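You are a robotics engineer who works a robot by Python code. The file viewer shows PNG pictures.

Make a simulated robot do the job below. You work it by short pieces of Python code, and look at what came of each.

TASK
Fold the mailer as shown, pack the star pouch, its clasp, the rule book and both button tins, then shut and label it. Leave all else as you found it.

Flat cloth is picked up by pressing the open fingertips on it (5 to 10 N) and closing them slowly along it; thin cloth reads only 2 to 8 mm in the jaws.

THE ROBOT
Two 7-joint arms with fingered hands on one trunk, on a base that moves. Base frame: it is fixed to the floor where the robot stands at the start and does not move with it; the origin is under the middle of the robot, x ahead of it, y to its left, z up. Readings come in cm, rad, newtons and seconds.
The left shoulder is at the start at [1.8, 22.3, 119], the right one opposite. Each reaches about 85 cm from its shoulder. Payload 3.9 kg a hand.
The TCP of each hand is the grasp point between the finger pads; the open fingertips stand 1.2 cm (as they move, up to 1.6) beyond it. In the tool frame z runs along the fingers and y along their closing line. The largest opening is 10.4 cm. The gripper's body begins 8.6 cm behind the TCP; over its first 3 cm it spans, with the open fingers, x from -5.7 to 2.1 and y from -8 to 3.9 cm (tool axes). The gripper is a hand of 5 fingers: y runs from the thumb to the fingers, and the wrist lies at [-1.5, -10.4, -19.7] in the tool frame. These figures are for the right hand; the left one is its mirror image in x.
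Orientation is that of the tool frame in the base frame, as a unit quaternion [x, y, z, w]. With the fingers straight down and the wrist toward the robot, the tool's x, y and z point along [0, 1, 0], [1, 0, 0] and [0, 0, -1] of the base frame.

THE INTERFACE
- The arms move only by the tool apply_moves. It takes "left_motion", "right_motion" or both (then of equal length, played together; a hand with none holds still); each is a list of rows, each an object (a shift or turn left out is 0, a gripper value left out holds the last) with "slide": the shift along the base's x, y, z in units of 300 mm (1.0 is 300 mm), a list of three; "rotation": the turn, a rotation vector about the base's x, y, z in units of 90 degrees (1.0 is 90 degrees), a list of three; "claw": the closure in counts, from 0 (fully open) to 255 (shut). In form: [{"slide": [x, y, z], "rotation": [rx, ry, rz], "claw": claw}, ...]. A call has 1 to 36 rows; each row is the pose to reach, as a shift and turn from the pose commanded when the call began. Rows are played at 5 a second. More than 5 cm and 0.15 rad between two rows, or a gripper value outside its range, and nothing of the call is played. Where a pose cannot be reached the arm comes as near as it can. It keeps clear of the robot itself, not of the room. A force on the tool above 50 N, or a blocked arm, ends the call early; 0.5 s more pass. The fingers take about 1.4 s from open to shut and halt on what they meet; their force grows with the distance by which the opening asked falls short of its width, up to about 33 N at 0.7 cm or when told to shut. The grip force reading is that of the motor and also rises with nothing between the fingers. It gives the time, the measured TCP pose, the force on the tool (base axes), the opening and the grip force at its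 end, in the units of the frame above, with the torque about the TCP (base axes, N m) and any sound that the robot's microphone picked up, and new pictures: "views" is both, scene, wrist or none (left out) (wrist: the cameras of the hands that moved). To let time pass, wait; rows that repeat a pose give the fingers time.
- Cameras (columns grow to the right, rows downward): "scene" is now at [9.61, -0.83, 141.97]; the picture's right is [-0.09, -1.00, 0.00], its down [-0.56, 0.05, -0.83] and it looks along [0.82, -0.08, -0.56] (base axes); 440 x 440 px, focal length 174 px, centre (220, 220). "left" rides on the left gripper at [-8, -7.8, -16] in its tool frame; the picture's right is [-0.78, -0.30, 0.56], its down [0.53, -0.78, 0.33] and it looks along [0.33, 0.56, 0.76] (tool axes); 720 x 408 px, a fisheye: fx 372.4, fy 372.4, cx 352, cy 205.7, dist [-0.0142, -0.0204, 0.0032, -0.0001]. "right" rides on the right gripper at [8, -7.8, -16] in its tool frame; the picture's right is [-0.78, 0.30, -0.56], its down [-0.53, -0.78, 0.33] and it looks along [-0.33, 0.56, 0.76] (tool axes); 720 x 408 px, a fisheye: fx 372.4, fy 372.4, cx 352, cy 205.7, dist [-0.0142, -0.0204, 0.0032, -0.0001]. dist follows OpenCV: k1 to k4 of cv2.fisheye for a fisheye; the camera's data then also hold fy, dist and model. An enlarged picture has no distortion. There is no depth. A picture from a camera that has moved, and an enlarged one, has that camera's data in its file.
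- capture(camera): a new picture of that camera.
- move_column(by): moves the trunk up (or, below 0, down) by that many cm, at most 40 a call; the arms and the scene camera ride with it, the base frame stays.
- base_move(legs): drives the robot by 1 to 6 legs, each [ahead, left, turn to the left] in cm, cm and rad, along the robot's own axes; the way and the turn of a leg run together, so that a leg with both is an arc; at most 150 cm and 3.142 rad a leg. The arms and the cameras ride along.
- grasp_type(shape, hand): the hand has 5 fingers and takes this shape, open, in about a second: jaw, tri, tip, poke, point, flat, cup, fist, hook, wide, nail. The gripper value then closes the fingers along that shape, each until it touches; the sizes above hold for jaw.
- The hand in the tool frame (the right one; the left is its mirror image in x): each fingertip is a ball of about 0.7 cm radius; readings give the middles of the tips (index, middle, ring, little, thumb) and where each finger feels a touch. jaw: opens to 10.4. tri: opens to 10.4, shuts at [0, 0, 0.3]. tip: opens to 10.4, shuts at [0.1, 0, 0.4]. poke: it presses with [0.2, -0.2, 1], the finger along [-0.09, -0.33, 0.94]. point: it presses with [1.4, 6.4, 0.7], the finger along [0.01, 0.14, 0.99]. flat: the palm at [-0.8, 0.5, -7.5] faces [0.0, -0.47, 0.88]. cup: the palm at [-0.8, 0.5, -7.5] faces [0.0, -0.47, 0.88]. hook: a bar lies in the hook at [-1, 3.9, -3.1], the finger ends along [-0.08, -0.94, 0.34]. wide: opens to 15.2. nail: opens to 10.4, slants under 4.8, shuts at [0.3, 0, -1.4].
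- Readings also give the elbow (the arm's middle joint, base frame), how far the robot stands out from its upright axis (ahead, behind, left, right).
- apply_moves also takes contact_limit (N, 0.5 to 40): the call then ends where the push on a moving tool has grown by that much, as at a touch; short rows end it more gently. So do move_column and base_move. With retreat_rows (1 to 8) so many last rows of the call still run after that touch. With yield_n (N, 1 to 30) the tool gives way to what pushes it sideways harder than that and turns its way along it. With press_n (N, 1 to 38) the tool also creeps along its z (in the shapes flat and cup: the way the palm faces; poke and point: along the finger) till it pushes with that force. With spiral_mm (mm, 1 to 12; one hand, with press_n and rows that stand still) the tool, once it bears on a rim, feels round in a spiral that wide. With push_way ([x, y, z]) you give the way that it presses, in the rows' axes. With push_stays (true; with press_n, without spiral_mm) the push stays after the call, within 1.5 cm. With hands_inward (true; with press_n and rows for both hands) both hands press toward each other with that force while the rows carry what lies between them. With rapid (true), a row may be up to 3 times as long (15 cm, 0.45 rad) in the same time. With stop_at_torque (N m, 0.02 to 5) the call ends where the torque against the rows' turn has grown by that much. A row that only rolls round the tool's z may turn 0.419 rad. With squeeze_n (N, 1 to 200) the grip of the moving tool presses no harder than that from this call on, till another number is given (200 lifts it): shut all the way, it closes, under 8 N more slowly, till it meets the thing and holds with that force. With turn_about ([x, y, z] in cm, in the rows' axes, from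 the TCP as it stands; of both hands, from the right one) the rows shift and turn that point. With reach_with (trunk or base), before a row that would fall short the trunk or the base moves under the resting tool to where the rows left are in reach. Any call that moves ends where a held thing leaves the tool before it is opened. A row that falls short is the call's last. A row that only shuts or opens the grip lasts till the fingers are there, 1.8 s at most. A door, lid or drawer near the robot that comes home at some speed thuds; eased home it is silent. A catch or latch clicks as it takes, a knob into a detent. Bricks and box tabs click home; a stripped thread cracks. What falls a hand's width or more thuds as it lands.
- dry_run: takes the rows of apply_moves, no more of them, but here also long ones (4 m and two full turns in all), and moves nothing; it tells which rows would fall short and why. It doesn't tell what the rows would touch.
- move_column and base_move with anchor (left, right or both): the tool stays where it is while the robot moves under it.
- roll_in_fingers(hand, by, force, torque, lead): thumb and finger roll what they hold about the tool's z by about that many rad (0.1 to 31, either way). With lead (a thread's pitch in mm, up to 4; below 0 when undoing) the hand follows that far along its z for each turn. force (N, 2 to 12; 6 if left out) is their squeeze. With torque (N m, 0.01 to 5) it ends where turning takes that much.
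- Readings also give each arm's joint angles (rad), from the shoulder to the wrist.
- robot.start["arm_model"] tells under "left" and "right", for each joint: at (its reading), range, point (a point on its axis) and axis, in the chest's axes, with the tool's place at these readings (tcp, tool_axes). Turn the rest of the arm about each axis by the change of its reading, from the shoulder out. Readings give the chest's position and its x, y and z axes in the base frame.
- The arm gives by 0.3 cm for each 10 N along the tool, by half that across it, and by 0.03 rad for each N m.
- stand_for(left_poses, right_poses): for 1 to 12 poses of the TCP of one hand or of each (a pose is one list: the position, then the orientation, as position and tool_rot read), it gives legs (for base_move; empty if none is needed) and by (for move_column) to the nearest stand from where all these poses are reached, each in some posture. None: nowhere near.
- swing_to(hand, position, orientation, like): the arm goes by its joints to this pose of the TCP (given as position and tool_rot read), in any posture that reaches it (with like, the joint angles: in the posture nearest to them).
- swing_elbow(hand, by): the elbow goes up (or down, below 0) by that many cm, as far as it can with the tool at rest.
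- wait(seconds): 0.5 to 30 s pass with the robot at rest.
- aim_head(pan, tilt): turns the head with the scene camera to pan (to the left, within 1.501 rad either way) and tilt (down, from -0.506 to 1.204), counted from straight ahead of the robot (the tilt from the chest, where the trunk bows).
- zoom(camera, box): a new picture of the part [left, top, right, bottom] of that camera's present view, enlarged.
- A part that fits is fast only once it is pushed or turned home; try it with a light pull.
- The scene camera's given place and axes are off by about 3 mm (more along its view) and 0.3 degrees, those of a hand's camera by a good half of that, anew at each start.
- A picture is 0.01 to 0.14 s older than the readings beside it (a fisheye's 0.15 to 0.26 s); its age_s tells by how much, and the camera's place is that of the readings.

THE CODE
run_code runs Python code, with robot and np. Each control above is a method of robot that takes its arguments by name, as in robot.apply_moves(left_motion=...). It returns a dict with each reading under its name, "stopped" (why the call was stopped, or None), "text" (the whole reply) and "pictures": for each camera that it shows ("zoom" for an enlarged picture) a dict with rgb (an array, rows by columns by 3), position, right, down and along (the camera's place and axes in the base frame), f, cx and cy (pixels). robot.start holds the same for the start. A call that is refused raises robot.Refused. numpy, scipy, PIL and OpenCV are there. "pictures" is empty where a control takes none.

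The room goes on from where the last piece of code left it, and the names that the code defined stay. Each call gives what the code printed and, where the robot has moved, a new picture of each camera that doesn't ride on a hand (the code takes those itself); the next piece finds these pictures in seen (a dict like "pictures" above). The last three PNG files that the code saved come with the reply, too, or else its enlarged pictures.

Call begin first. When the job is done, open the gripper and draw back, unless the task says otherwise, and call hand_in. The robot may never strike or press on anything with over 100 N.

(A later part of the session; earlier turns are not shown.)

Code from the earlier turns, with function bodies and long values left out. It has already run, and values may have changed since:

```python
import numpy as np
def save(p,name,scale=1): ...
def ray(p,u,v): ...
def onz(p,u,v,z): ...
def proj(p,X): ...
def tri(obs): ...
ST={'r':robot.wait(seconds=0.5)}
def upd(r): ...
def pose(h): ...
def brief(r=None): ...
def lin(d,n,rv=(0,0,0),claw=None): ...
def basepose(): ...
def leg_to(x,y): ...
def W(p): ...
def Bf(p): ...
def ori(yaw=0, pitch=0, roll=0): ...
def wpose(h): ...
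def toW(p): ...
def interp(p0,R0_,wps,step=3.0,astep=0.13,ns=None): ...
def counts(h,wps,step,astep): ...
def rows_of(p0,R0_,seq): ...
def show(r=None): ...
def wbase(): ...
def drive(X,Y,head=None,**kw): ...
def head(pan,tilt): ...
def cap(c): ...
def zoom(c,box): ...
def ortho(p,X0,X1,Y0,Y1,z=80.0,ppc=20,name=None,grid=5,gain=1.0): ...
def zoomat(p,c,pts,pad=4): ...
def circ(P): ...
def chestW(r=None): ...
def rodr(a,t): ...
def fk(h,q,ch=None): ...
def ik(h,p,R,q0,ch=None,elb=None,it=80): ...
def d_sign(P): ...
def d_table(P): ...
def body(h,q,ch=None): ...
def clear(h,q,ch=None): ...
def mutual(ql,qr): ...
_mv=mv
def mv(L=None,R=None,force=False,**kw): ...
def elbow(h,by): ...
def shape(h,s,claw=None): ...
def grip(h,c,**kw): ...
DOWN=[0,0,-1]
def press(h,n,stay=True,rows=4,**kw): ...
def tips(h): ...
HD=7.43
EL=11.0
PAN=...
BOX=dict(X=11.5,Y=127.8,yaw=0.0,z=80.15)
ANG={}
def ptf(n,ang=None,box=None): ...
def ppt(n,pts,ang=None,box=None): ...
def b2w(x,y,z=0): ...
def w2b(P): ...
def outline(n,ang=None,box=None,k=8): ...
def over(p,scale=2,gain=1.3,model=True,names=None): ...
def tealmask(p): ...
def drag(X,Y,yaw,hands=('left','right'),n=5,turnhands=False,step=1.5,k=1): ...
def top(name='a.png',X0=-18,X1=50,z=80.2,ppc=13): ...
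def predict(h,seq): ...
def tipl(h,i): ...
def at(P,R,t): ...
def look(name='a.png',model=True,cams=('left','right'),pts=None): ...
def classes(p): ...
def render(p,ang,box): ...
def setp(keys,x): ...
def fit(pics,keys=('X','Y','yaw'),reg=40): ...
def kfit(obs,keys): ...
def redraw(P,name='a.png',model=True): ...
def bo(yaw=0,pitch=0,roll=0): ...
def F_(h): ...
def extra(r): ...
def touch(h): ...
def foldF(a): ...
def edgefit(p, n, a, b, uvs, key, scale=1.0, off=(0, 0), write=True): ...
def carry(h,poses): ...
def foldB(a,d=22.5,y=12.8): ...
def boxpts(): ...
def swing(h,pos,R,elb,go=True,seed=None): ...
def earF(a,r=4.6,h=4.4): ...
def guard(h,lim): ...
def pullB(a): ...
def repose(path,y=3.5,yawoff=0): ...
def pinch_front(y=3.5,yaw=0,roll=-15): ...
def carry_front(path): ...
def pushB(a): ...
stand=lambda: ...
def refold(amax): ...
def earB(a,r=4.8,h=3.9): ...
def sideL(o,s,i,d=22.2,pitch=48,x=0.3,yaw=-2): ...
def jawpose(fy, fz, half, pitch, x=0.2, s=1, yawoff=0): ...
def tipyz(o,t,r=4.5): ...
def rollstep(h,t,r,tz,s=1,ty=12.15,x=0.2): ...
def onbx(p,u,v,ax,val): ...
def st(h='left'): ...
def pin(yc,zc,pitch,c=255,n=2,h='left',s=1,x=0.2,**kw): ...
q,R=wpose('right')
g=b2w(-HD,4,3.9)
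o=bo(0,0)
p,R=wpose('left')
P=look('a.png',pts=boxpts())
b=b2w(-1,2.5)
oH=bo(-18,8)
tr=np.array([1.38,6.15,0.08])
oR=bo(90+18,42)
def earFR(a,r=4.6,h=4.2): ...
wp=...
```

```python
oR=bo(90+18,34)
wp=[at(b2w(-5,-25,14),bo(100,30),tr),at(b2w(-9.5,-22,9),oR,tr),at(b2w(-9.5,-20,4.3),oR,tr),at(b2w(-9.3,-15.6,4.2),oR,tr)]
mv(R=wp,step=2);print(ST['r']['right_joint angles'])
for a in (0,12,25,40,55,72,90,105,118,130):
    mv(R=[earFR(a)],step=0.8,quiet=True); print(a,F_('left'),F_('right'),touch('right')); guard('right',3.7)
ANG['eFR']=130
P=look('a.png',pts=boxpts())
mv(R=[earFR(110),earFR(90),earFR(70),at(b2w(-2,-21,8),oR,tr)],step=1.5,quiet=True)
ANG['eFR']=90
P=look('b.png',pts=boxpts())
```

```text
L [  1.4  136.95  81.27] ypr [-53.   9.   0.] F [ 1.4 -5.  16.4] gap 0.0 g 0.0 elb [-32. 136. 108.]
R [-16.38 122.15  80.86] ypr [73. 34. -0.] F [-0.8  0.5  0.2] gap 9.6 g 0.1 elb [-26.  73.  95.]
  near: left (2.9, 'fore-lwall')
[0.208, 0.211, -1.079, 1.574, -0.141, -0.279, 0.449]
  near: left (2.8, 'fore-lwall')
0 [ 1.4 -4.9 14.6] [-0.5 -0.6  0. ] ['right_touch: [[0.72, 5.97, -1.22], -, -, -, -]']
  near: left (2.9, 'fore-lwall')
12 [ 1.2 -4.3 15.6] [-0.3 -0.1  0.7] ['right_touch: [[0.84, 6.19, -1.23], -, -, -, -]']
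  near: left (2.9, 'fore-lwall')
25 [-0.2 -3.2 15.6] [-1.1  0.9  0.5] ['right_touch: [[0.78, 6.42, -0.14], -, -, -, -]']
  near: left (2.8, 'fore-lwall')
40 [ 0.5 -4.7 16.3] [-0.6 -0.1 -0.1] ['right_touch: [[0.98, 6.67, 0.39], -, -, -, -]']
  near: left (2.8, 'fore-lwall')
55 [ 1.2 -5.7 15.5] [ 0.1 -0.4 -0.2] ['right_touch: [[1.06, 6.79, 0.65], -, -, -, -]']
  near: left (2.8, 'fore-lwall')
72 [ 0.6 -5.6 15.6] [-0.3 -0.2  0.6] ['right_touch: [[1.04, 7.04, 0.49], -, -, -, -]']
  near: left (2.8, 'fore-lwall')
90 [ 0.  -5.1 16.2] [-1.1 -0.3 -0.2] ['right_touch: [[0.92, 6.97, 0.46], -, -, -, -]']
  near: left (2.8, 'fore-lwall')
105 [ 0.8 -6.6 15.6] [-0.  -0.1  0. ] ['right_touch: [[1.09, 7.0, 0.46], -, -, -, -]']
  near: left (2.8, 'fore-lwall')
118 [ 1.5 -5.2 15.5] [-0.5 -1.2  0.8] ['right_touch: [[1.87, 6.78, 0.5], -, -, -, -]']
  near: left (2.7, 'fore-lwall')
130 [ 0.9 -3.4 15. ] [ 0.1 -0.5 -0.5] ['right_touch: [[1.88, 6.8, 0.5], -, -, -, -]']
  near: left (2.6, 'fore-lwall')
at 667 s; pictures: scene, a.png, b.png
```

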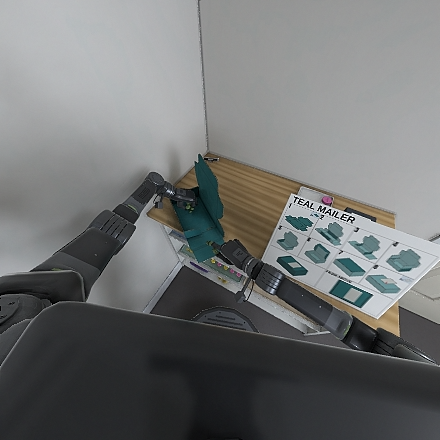

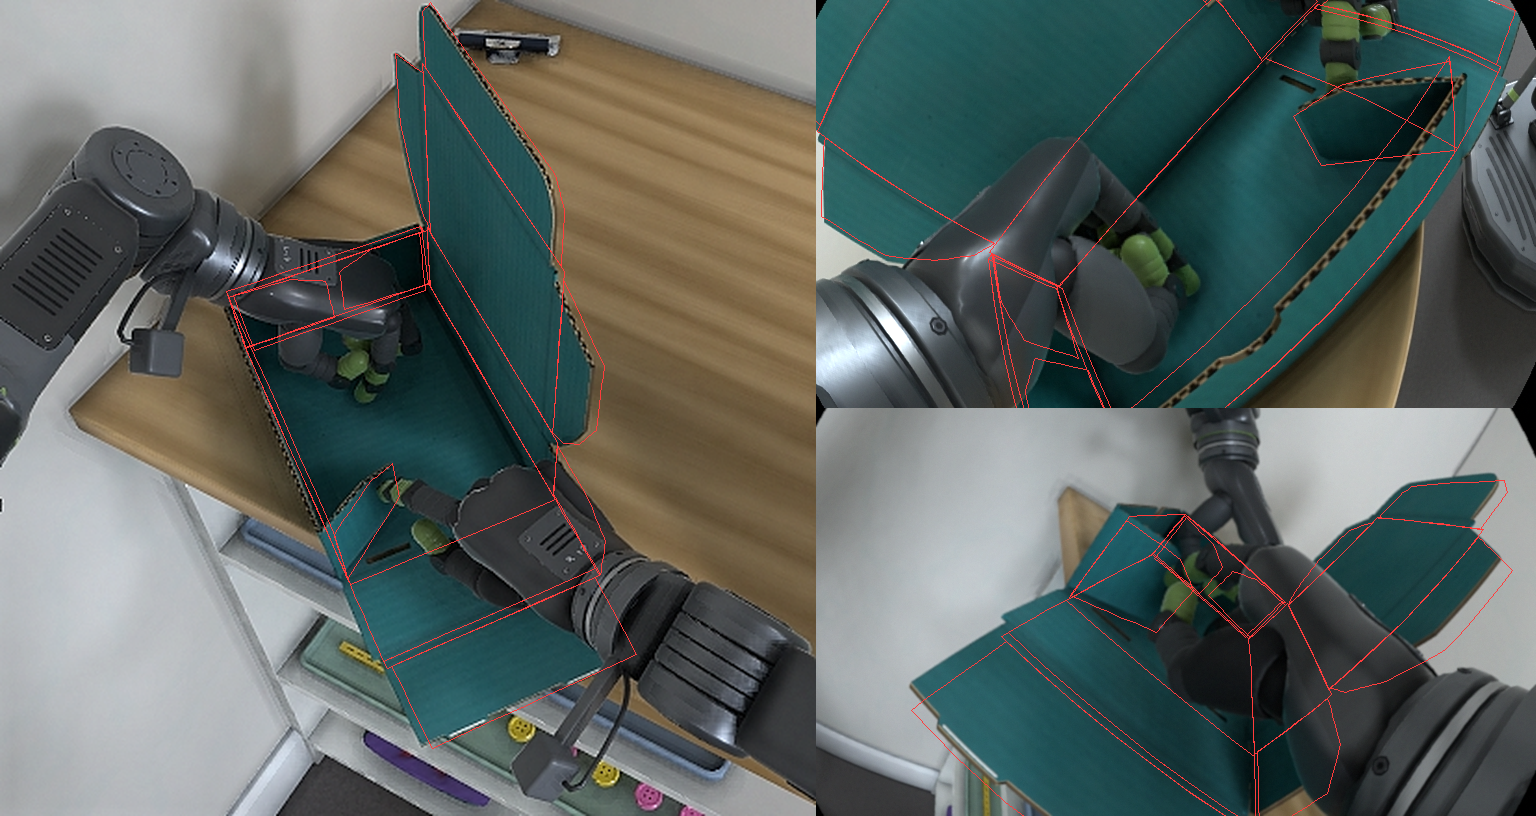

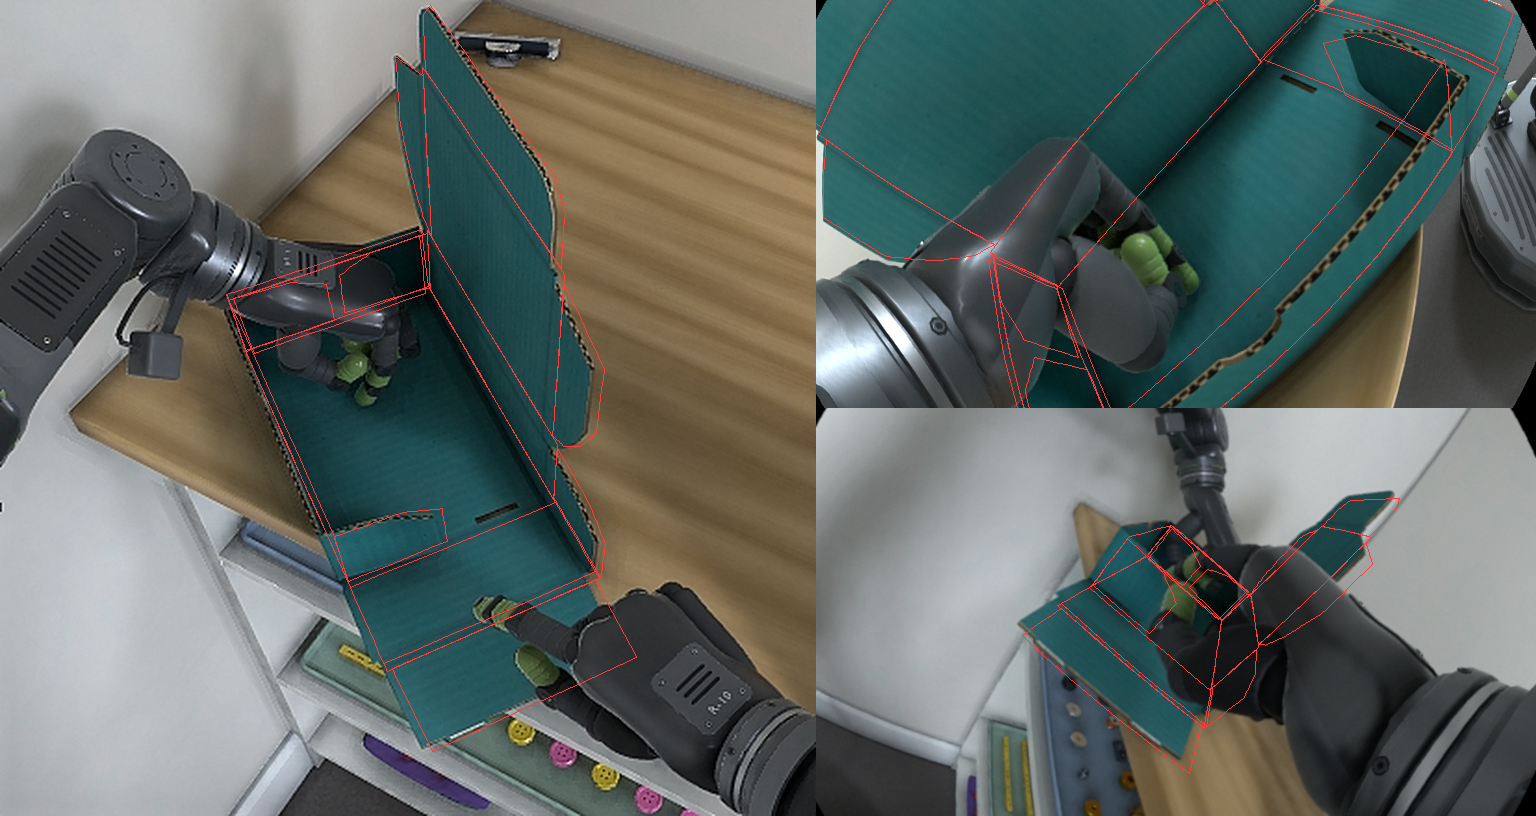

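```python
import inspect
print(BOX, ANG)
P=look('a.png')
show()
```

```text
{'X': 0.2610271959926864, 'Y': 134.86658240133005, 'yaw': -34.88191438051307, 'z': 80.15} {'F': 90, 'B': 86.52149418480477, 'lid': -0.08065547973860154, 'wL': 0, 'eFL': 90, 'eBL': 90, 'oL': 90, 'sL': 90, 'iL': 90, 'eFR': 90}
L [  1.29 137.22  81.1 ] ypr [-53.   8.   0.] F [ 0.5 -1.3 15.5] gap 0.0 g 0.0 elb [-32. 137. 108.]
R [-13.44 113.44  84.84] ypr [73. 34.  0.] F [ 0.9 -0.3  0.6] gap 0.01 g 0.2 elb [-23.  64.  99.]
at 667 s; pictures: a.png
```

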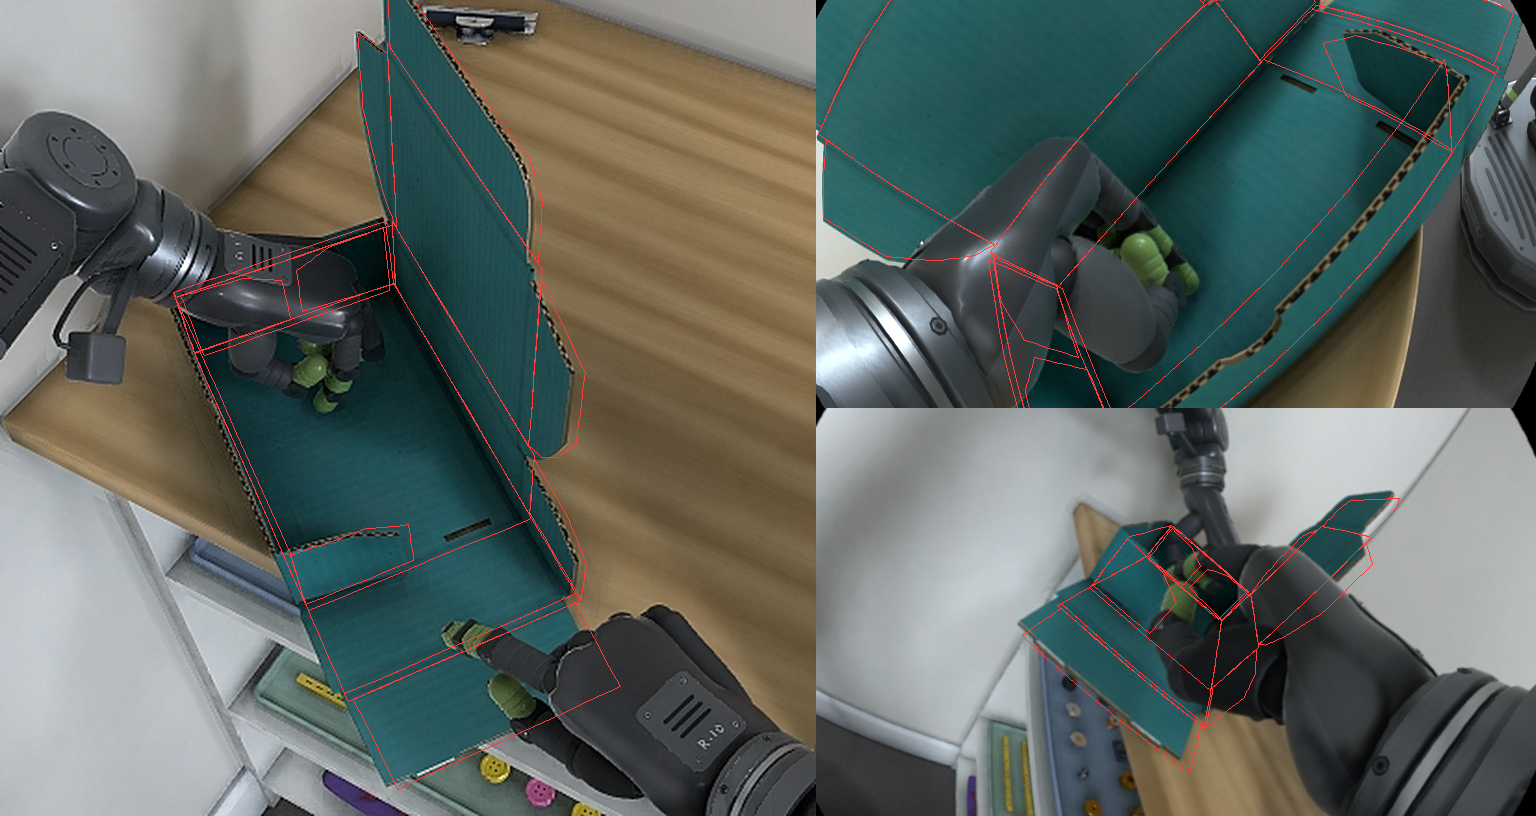

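```python
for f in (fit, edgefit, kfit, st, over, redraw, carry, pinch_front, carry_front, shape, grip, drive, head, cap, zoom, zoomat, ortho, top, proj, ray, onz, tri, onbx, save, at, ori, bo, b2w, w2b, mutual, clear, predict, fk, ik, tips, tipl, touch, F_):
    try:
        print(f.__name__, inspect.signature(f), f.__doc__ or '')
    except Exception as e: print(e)
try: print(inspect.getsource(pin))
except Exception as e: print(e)
print(P.keys())
print(PAN['eBR'])
print(fit(P,['X','Y','yaw']))
print(BOX)
```

```text
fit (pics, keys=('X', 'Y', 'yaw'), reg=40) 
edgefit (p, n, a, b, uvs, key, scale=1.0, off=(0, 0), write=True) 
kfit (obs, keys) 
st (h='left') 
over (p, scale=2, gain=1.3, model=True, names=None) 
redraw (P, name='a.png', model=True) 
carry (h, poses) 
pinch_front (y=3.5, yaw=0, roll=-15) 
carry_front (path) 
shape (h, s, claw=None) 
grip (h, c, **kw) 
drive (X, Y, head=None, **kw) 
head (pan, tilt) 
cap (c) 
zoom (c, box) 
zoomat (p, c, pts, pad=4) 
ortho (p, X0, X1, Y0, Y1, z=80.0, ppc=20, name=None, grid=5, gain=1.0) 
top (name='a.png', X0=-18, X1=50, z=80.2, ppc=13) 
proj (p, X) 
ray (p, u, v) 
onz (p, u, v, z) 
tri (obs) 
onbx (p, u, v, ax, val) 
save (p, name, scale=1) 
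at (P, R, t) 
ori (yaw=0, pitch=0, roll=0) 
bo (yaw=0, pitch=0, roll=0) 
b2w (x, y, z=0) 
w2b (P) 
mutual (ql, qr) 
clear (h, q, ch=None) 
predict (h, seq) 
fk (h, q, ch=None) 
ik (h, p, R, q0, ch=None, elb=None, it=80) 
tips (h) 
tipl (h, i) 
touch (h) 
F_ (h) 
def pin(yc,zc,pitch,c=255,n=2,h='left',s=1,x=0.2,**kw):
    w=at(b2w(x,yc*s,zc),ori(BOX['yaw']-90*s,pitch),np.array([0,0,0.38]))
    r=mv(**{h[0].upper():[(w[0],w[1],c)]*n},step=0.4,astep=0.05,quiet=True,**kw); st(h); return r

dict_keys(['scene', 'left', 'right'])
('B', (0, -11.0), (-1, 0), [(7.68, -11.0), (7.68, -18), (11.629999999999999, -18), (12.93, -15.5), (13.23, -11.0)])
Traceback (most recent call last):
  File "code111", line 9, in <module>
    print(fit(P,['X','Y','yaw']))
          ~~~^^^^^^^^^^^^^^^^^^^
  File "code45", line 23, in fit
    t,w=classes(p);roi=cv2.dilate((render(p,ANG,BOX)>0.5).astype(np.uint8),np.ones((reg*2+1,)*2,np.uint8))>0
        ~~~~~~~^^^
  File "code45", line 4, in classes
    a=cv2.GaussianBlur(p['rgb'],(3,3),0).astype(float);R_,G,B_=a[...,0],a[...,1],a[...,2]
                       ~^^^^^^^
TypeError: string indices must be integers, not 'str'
at 667 s; pictures: none, as the robot has not moved
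```

```python
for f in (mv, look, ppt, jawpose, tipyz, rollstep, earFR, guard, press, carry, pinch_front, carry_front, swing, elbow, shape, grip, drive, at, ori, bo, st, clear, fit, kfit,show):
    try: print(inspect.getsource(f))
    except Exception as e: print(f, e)
print(fit([P['scene'],P['left']],['X','Y','yaw']))
print(BOX)
```

```text
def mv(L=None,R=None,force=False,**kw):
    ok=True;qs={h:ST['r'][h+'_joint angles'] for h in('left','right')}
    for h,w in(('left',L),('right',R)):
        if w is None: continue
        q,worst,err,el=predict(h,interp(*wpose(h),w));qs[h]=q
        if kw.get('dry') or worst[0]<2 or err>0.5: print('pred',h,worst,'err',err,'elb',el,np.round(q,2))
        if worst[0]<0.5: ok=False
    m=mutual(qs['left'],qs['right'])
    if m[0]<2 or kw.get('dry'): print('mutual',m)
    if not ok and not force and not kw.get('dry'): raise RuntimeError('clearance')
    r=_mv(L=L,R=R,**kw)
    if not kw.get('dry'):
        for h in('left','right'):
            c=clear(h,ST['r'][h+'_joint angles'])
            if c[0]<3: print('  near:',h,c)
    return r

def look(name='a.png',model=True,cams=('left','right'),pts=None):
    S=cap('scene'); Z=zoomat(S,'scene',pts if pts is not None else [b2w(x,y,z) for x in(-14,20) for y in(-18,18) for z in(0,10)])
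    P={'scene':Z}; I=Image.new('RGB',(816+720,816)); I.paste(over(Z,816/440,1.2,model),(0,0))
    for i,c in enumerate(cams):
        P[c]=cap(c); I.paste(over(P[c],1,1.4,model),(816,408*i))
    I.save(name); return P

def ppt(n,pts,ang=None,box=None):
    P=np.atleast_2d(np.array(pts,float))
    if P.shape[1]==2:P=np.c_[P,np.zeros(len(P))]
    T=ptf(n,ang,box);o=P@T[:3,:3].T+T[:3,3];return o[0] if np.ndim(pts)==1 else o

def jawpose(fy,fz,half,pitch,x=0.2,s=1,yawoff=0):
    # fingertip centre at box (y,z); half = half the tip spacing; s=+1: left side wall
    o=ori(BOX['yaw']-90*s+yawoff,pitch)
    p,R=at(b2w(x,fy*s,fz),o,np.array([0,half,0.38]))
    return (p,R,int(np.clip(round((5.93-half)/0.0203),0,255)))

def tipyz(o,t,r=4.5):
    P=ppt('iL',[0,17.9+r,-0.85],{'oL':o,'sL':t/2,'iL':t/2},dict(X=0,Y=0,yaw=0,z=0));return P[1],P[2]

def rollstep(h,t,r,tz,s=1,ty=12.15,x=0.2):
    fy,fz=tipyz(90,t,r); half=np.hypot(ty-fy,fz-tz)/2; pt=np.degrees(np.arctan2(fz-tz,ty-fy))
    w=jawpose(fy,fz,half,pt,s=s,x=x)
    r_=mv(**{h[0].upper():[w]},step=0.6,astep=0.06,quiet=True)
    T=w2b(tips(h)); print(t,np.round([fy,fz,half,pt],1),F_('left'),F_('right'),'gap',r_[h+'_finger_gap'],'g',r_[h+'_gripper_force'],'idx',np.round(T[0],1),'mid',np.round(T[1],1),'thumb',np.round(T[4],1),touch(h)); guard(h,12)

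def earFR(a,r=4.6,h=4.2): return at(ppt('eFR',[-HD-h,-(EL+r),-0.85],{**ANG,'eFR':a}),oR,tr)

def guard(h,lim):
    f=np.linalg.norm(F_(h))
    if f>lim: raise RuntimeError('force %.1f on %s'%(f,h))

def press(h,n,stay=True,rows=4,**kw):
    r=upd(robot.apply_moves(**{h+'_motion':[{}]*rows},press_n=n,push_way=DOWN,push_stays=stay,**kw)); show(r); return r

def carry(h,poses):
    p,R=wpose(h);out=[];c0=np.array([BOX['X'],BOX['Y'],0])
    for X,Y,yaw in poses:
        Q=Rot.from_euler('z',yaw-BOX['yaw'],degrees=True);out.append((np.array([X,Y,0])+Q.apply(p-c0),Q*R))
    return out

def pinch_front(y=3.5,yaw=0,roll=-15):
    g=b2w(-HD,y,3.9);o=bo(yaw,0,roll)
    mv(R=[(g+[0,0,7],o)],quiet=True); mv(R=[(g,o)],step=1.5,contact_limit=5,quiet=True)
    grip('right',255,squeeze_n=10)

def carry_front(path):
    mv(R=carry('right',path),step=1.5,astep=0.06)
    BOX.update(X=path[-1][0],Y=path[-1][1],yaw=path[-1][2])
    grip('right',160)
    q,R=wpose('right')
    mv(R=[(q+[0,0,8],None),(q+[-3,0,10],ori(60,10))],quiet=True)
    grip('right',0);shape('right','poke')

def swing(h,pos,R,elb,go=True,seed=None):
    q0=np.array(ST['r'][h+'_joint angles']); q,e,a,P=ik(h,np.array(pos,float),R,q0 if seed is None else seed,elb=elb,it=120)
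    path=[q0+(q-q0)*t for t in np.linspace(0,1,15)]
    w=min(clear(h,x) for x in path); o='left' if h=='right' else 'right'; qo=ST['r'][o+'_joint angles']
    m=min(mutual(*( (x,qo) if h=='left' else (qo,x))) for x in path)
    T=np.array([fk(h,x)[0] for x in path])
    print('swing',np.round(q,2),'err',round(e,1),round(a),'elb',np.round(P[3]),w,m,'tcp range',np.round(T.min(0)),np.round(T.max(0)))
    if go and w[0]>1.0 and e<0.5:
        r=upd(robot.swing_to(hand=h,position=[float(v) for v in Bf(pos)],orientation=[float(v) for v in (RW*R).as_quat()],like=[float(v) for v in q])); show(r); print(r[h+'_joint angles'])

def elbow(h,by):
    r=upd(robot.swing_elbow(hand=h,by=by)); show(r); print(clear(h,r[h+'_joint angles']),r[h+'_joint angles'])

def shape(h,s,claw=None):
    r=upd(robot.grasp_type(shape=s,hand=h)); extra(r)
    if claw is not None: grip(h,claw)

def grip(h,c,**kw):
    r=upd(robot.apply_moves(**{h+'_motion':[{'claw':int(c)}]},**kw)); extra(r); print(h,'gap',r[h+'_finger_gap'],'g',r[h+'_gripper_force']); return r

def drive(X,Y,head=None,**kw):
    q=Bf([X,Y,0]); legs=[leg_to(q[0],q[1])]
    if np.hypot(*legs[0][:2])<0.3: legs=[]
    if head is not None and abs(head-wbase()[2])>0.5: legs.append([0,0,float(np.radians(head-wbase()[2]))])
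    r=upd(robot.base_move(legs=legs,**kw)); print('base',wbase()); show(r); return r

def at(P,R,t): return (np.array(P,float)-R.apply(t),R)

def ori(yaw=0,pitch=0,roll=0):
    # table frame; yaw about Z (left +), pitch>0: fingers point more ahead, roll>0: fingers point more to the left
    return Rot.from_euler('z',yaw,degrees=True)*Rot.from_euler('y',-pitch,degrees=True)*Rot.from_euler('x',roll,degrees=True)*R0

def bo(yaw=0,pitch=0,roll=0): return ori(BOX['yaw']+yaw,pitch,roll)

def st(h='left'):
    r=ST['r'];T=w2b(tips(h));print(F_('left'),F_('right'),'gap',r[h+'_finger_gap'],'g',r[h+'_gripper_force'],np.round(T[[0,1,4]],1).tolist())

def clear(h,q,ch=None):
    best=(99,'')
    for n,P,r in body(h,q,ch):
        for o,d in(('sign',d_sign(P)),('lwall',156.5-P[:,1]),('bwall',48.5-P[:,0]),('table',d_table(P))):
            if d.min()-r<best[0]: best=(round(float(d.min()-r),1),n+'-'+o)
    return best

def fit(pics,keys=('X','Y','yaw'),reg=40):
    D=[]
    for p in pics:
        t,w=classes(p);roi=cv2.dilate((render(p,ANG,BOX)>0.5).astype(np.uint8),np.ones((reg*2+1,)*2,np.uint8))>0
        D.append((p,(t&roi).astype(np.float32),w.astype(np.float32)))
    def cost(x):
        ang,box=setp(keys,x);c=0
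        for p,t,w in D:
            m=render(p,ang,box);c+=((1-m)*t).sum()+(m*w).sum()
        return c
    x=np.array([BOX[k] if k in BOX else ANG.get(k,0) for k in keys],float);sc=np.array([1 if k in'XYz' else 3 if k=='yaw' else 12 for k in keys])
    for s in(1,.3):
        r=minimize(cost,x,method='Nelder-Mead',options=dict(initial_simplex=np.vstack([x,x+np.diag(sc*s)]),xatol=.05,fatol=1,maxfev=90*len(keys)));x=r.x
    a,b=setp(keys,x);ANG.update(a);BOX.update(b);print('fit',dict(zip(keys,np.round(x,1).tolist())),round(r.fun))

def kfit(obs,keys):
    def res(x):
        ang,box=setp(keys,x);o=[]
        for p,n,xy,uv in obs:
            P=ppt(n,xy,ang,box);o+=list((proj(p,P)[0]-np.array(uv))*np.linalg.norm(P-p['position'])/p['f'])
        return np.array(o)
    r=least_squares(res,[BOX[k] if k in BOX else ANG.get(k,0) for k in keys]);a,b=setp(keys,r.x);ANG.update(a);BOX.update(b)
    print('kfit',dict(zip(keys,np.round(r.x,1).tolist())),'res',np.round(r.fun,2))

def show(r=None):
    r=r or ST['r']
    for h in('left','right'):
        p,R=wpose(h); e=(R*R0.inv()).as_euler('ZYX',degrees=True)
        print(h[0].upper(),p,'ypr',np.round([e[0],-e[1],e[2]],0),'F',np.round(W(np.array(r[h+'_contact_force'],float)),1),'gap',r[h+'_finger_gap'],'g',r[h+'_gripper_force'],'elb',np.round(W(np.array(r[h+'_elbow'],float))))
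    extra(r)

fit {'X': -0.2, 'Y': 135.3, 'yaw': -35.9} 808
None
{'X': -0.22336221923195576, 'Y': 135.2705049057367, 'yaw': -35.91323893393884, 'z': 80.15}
at 667 s; pictures: none, as the robot has not moved
```

```python
redraw(P)
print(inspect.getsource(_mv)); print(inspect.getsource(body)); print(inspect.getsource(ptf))
print(W, DOWN, ST['r'].keys())
print(np.round(w2b(tips('left')),1)); print(np.round(w2b(tips('right')),1))
```

```text
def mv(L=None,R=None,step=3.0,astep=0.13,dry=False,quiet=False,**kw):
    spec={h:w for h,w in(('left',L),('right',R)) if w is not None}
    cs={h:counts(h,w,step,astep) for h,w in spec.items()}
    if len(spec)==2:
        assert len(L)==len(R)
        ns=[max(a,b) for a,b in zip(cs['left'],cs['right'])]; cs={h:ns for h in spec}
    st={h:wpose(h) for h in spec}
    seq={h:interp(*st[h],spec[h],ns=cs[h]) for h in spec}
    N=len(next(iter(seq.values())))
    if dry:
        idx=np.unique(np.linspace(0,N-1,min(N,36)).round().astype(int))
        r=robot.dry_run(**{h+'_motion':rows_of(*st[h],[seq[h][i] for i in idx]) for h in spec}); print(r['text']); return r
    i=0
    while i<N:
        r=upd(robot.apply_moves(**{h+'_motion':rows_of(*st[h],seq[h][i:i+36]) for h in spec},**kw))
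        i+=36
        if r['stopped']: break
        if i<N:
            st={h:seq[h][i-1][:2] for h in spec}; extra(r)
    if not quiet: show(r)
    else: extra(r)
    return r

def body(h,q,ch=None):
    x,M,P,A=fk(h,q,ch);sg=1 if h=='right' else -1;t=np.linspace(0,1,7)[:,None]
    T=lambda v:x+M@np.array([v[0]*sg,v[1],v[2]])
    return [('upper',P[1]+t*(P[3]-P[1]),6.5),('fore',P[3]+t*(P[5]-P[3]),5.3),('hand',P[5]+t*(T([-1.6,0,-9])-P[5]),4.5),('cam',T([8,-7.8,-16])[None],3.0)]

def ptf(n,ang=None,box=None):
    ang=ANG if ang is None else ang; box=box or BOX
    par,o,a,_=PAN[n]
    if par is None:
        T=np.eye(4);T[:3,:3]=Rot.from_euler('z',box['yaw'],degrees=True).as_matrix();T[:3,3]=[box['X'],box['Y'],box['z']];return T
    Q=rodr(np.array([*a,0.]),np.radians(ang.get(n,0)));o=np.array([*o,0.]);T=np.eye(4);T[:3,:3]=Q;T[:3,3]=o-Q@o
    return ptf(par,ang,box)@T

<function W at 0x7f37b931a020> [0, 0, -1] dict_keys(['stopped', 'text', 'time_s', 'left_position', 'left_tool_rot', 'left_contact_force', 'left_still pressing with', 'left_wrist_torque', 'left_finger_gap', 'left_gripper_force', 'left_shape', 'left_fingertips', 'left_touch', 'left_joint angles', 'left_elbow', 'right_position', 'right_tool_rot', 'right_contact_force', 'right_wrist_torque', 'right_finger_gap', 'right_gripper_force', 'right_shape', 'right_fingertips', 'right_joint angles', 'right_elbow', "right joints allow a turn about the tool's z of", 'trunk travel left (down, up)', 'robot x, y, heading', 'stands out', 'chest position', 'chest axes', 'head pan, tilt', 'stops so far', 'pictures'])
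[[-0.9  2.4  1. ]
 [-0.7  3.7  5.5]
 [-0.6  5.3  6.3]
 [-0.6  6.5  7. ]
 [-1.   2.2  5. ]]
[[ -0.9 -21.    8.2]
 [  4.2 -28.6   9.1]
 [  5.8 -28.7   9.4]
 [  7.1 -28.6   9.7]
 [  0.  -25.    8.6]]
at 667 s; pictures: a.png
```

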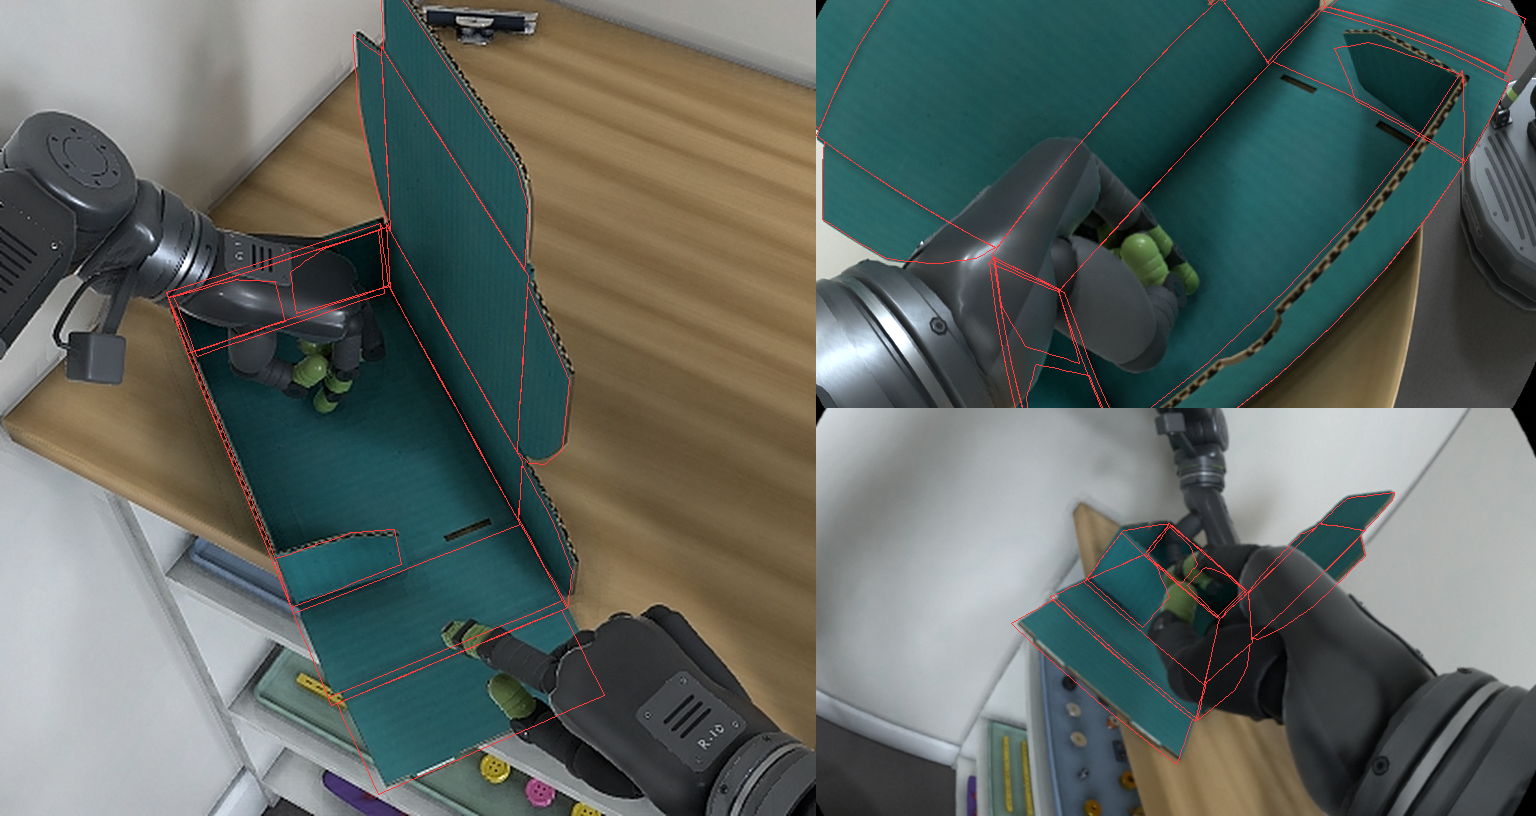

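```python
fit([P['scene'],P['left']],['X','Y','yaw','B','lid'])
def earBR(a,r=4.6,h=3.9,pitch=43):
    yw=90+11-23*min(max(a,0),130)/130
    return at(ppt('eBR',[HD+h,-(EL+r),-0.85],{**ANG,'eBR':a}),bo(yw,pitch),tr)
o=bo(101,43)
w=[at(b2w(4,-22.5,7),bo(104,39),tr),at(b2w(9.6,-21,4.2),o,tr),at(b2w(9.6,-16,3.9),o,tr)]
mv(R=w+[earBR(a) for a in range(0,131,10)],dry=True)
for a in (0,30,60,90,110,130): print(a,np.round(w2b(ppt('eBR',[HD+3.9,-(EL+4.6),-0.85],{**ANG,'eBR':a})),1))
```

```text
fit {'X': -0.2, 'Y': 135.5, 'yaw': -35.7, 'B': 83.3, 'lid': 3.5} 482
pred right (-1.4, 'hand-sign') err 0.0 elb [-40.  87.  97.] [-0.08 -0.37 -0.29  1.28 -0.53  0.07  0.14]
mutual (15.7, 'Lhand-Rhand')
every row is in reach
right fingertips at the last pose, as now bent (base frame): [[117.8, 45.2, 84.6], [108.7, 47.3, 84.0], [107.5, 46.3, 84.3], [106.6, 45.3, 84.5], [114.2, 47.5, 84.4]]
0 [  8.7 -15.6   3.8]
30 [  6.3 -15.4   4.1]
60 [  4.4 -14.    4.3]
90 [  3.3 -11.9   4.4]
110 [  3.3 -10.2   4.4]
130 [ 3.8 -8.7  4.4]
at 667 s; pictures: scene
```

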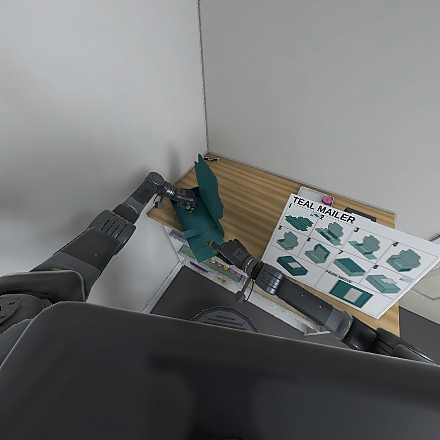

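```python
def earBR(a,r=4.6,h=3.9,pitch=42):
    yw=84-6*min(max(a,0),130)/130
    return at(ppt('eBR',[HD+h,-(EL+r),-0.85],{**ANG,'eBR':a}),bo(yw,pitch),tr)
o=bo(84,42)
w=[at(b2w(2,-20,8),bo(88,38),tr),at(b2w(9.7,-19.5,6),o,tr),at(b2w(9.7,-16,3.9),o,tr)]
mv(R=w+[earBR(a) for a in range(0,131,10)],dry=True)
```

```text
pred right (2.1, 'hand-table') err 0.0 elb [-40.  87.  97.] [-0.09 -0.37 -0.29  1.3  -0.76  0.04  0.37]
mutual (15.6, 'Lhand-Rhand')
every row is in reach
right fingertips at the last pose, as now bent (base frame): [[117.8, 45.2, 84.6], [108.7, 47.3, 84.2], [107.5, 46.3, 84.4], [106.6, 45.3, 84.7], [114.2, 47.5, 84.5]]
at 667 s; pictures: scene
```

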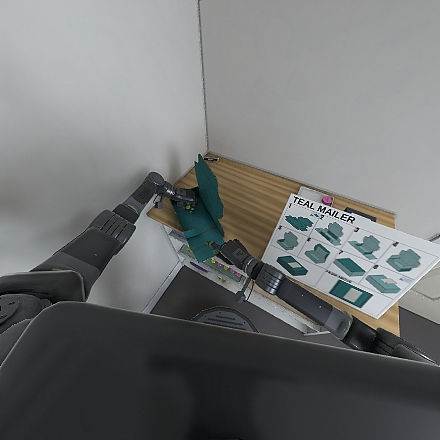

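```python
mv(R=w[:2],step=2.0,contact_limit=6)
print(ST['r']['right_joint angles'])
mv(R=w[2:],step=1.5,contact_limit=4)
print(np.round(w2b(tips('right')),1))
P=look('a.png')
```

```text
L [  1.32 137.2   81.11] ypr [-53.   8.   0.] F [ 1.1 -1.9 14.1] gap 0.0 g 0.1 elb [-31. 137. 108.]
R [ -5.73 109.56  81.89] ypr [48. 42.  0.] F [-0.2 -0.7  0.3] gap 0.01 g 0.1 elb [-37.  70.  95.]
  near: left (2.6, 'fore-lwall')
[-0.178, 0.176, -0.524, 1.702, -0.492, -0.096, 0.564]
L [  1.32 137.2   81.11] ypr [-53.   8.   0.] F [ 1.8 -2.4 15.6] gap 0.0 g 0.0 elb [-31. 137. 108.]
R [ -3.71 112.41  80.04] ypr [48. 42. -0.] F [-1.4 -0.1 -0.7] gap 0.01 g 0.0 elb [-36.  73.  94.]
  near: left (2.6, 'fore-lwall')
  near: right (2.3, 'hand-table')
[[  9.7 -16.    4.1]
 [ 11.1 -25.1   3.8]
 [ 12.4 -25.9   3.9]
 [ 13.7 -26.4   4.2]
 [  8.8 -20.1   3.9]]
at 673 s; pictures: scene, a.png
```

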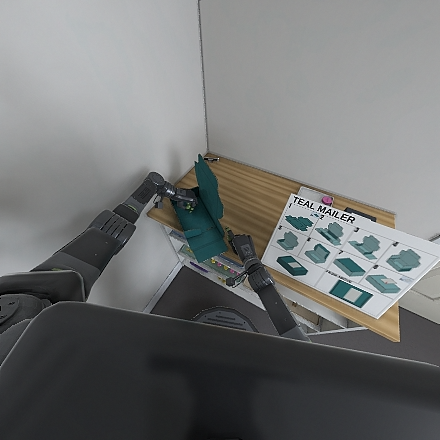

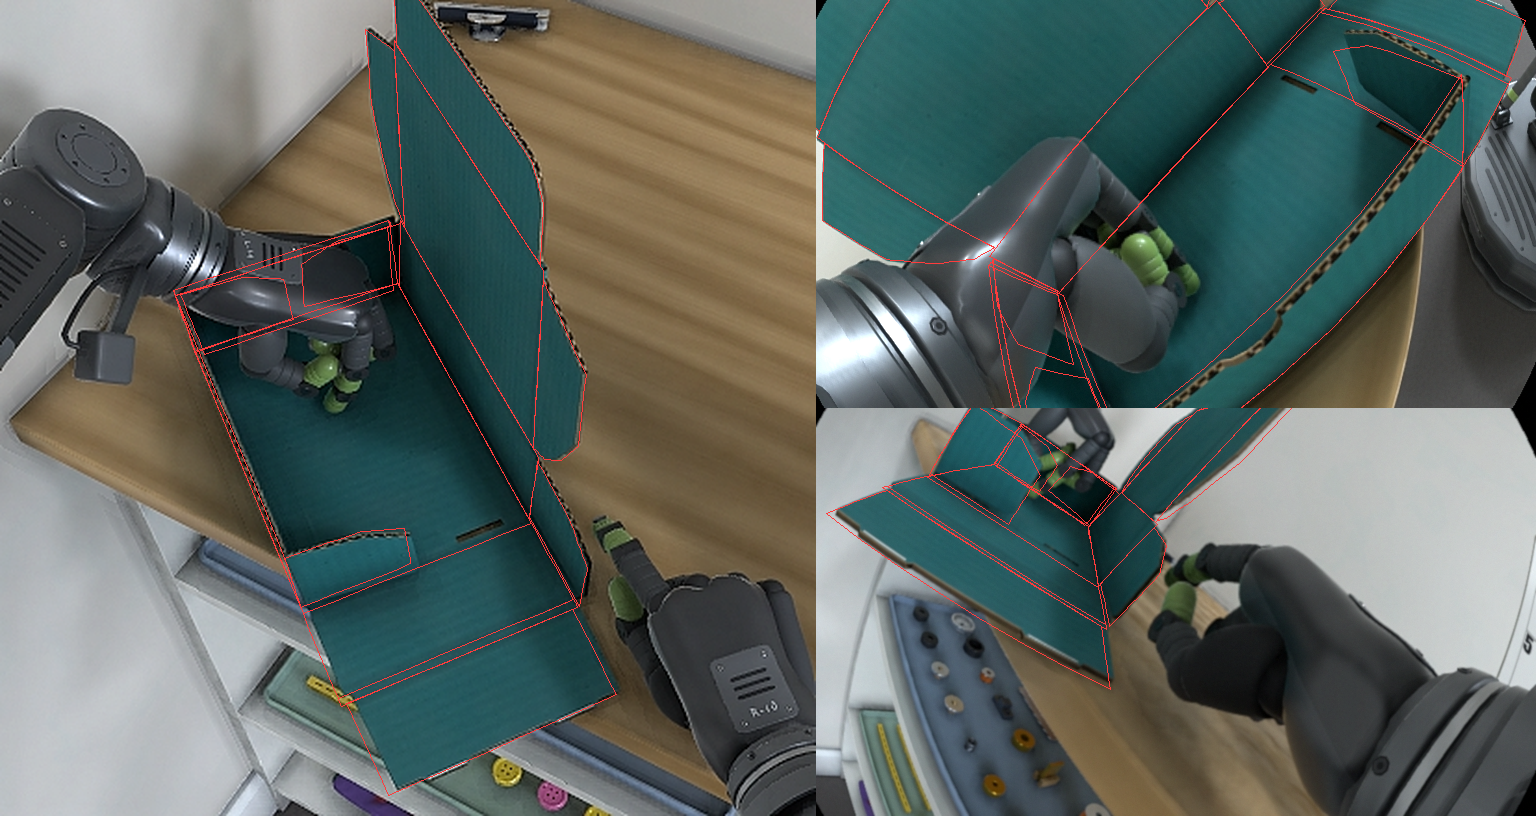

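```python
F0=F_('right')
for a in (0,15,30,45,60):
    mv(R=[earBR(a,h=3.5)],step=0.8,quiet=True)
    print(a,F_('right'),F_('left'),np.round(w2b(tips('right'))[0],1),touch('right')); guard('right',4.5)
P=look('a.png')
```

```text
pred right (1.7, 'hand-table') err 0.0 elb [-36.  75.  94.] [-0.09  0.05 -0.5   1.5  -0.53 -0.02  0.53]
  near: left (2.6, 'fore-lwall')
  near: right (1.8, 'hand-table')
0 [ 0.8 -0.3  0.4] [ 1.6 -0.9 15.2] [  8.4 -15.6   3.7] []
pred right (1.8, 'hand-table') err 0.0 elb [-38.  76.  94.] [-0.13  0.01 -0.48  1.51 -0.55 -0.02  0.5 ]
  near: left (2.6, 'fore-lwall')
  near: right (1.8, 'hand-table')
15 [ 0.2 -1.3  0.3] [ 0.4 -1.1 15.4] [  7.7 -15.7   3.7] ['right_touch: [[2.05, 6.06, -1.65], -, -, -, -]']
pred right (1.9, 'hand-table') err 0.0 elb [-39.  77.  95.] [-0.15 -0.05 -0.47  1.51 -0.58 -0.02  0.47]
  near: left (2.5, 'fore-lwall')
  near: right (2.0, 'hand-table')
30 [ 1.6 -1.2 -0.1] [ 1.5 -0.9 15.6] [  6.3 -15.4   3.7] ['right_touch: [[1.84, 6.78, 0.46], -, -, -, -]']
  near: left (2.6, 'fore-lwall')
  near: right (2.1, 'hand-table')
45 [ 0.9 -1.7 -1. ] [ 1.1 -1.7 15.5] [  5.2 -14.7   3.9] ['right_touch: [[1.77, 6.85, 0.47], -, -, -, -]']
  near: left (2.6, 'fore-lwall')
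  near: right (2.2, 'hand-table')
60 [ 0.8 -0.8  0.6] [ 1.3 -0.7 15.2] [  4.4 -14.1   4.1] ['right_touch: [[1.93, 6.61, 0.44], -, -, -, -]']
at 679 s; pictures: scene, a.png
```

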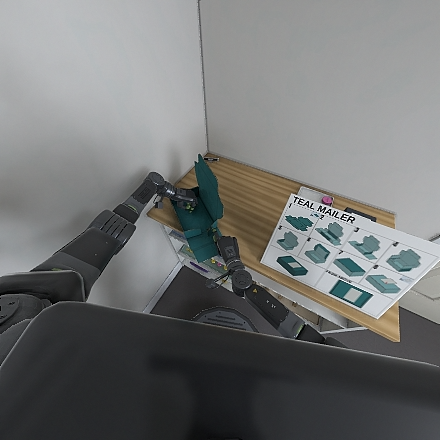

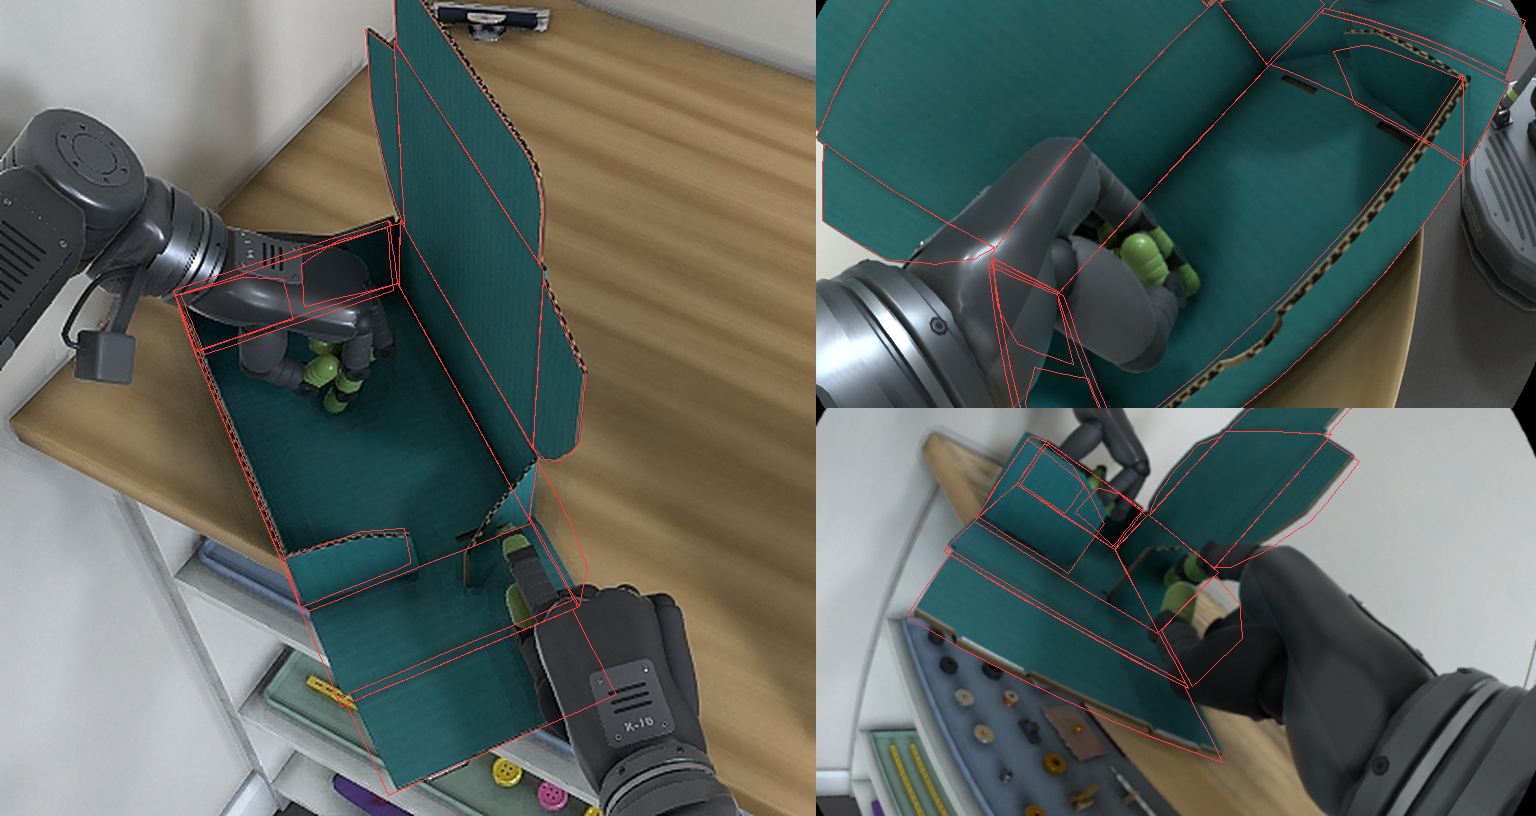

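```python
for a in (75,90,105,120,134):
    mv(R=[earBR(a,h=3.5)],step=0.8,quiet=True)
    print(a,F_('right'),F_('left'),np.round(w2b(tips('right'))[0],1),touch('right')); guard('right',4.5)
mv(R=[earBR(100,h=3.5),at(b2w(2.5,-16,5),bo(80,42),tr),at(b2w(1,-21,8),bo(84,40),tr)],step=1.5,quiet=True)
ANG['eBR']=90
P=look('a.png')
```

```text
near: left (2.5, 'fore-lwall')
  near: right (2.2, 'hand-table')
75 [ 0.  -0.8 -0.6] [ 1.3 -2.2 14.8] [  3.6 -13.1   3.8] ['right_touch: [[1.9, 6.91, 0.62], -, -, -, -]']
  near: left (2.6, 'fore-lwall')
  near: right (2.5, 'hand-table')
90 [-0.8 -1.5  0. ] [ 1.3 -2.2 15.1] [  3.3 -11.6   4.3] ['right_touch: [[1.93, 6.92, 0.52], -, -, -, -]']
  near: left (2.5, 'fore-lwall')
  near: right (2.5, 'hand-table')
105 [-0.3 -0.8 -1. ] [ 0.5 -1.6 15.9] [  3.4 -10.6   4.3] ['right_touch: [[1.01, 7.04, 0.49], -, -, -, -]']
  near: left (2.5, 'fore-lwall')
  near: right (2.4, 'hand-table')
120 [-0.6 -0.3  0. ] [ 0.3 -1.2 16.5] [ 3.2 -9.6  4. ] ['right_touch: [[1.14, 6.83, 0.58], -, -, -, -]']
  near: left (2.6, 'fore-lwall')
  near: right (2.3, 'hand-table')
134 [-1.   0.2 -0.5] [-0.6  0.1 16. ] [ 4.1 -8.4  4. ] ['right_touch: [[1.11, 6.84, 0.43], -, -, -, -]']
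  near: left (2.5, 'fore-lwall')
at 687 s; pictures: scene, a.png
```

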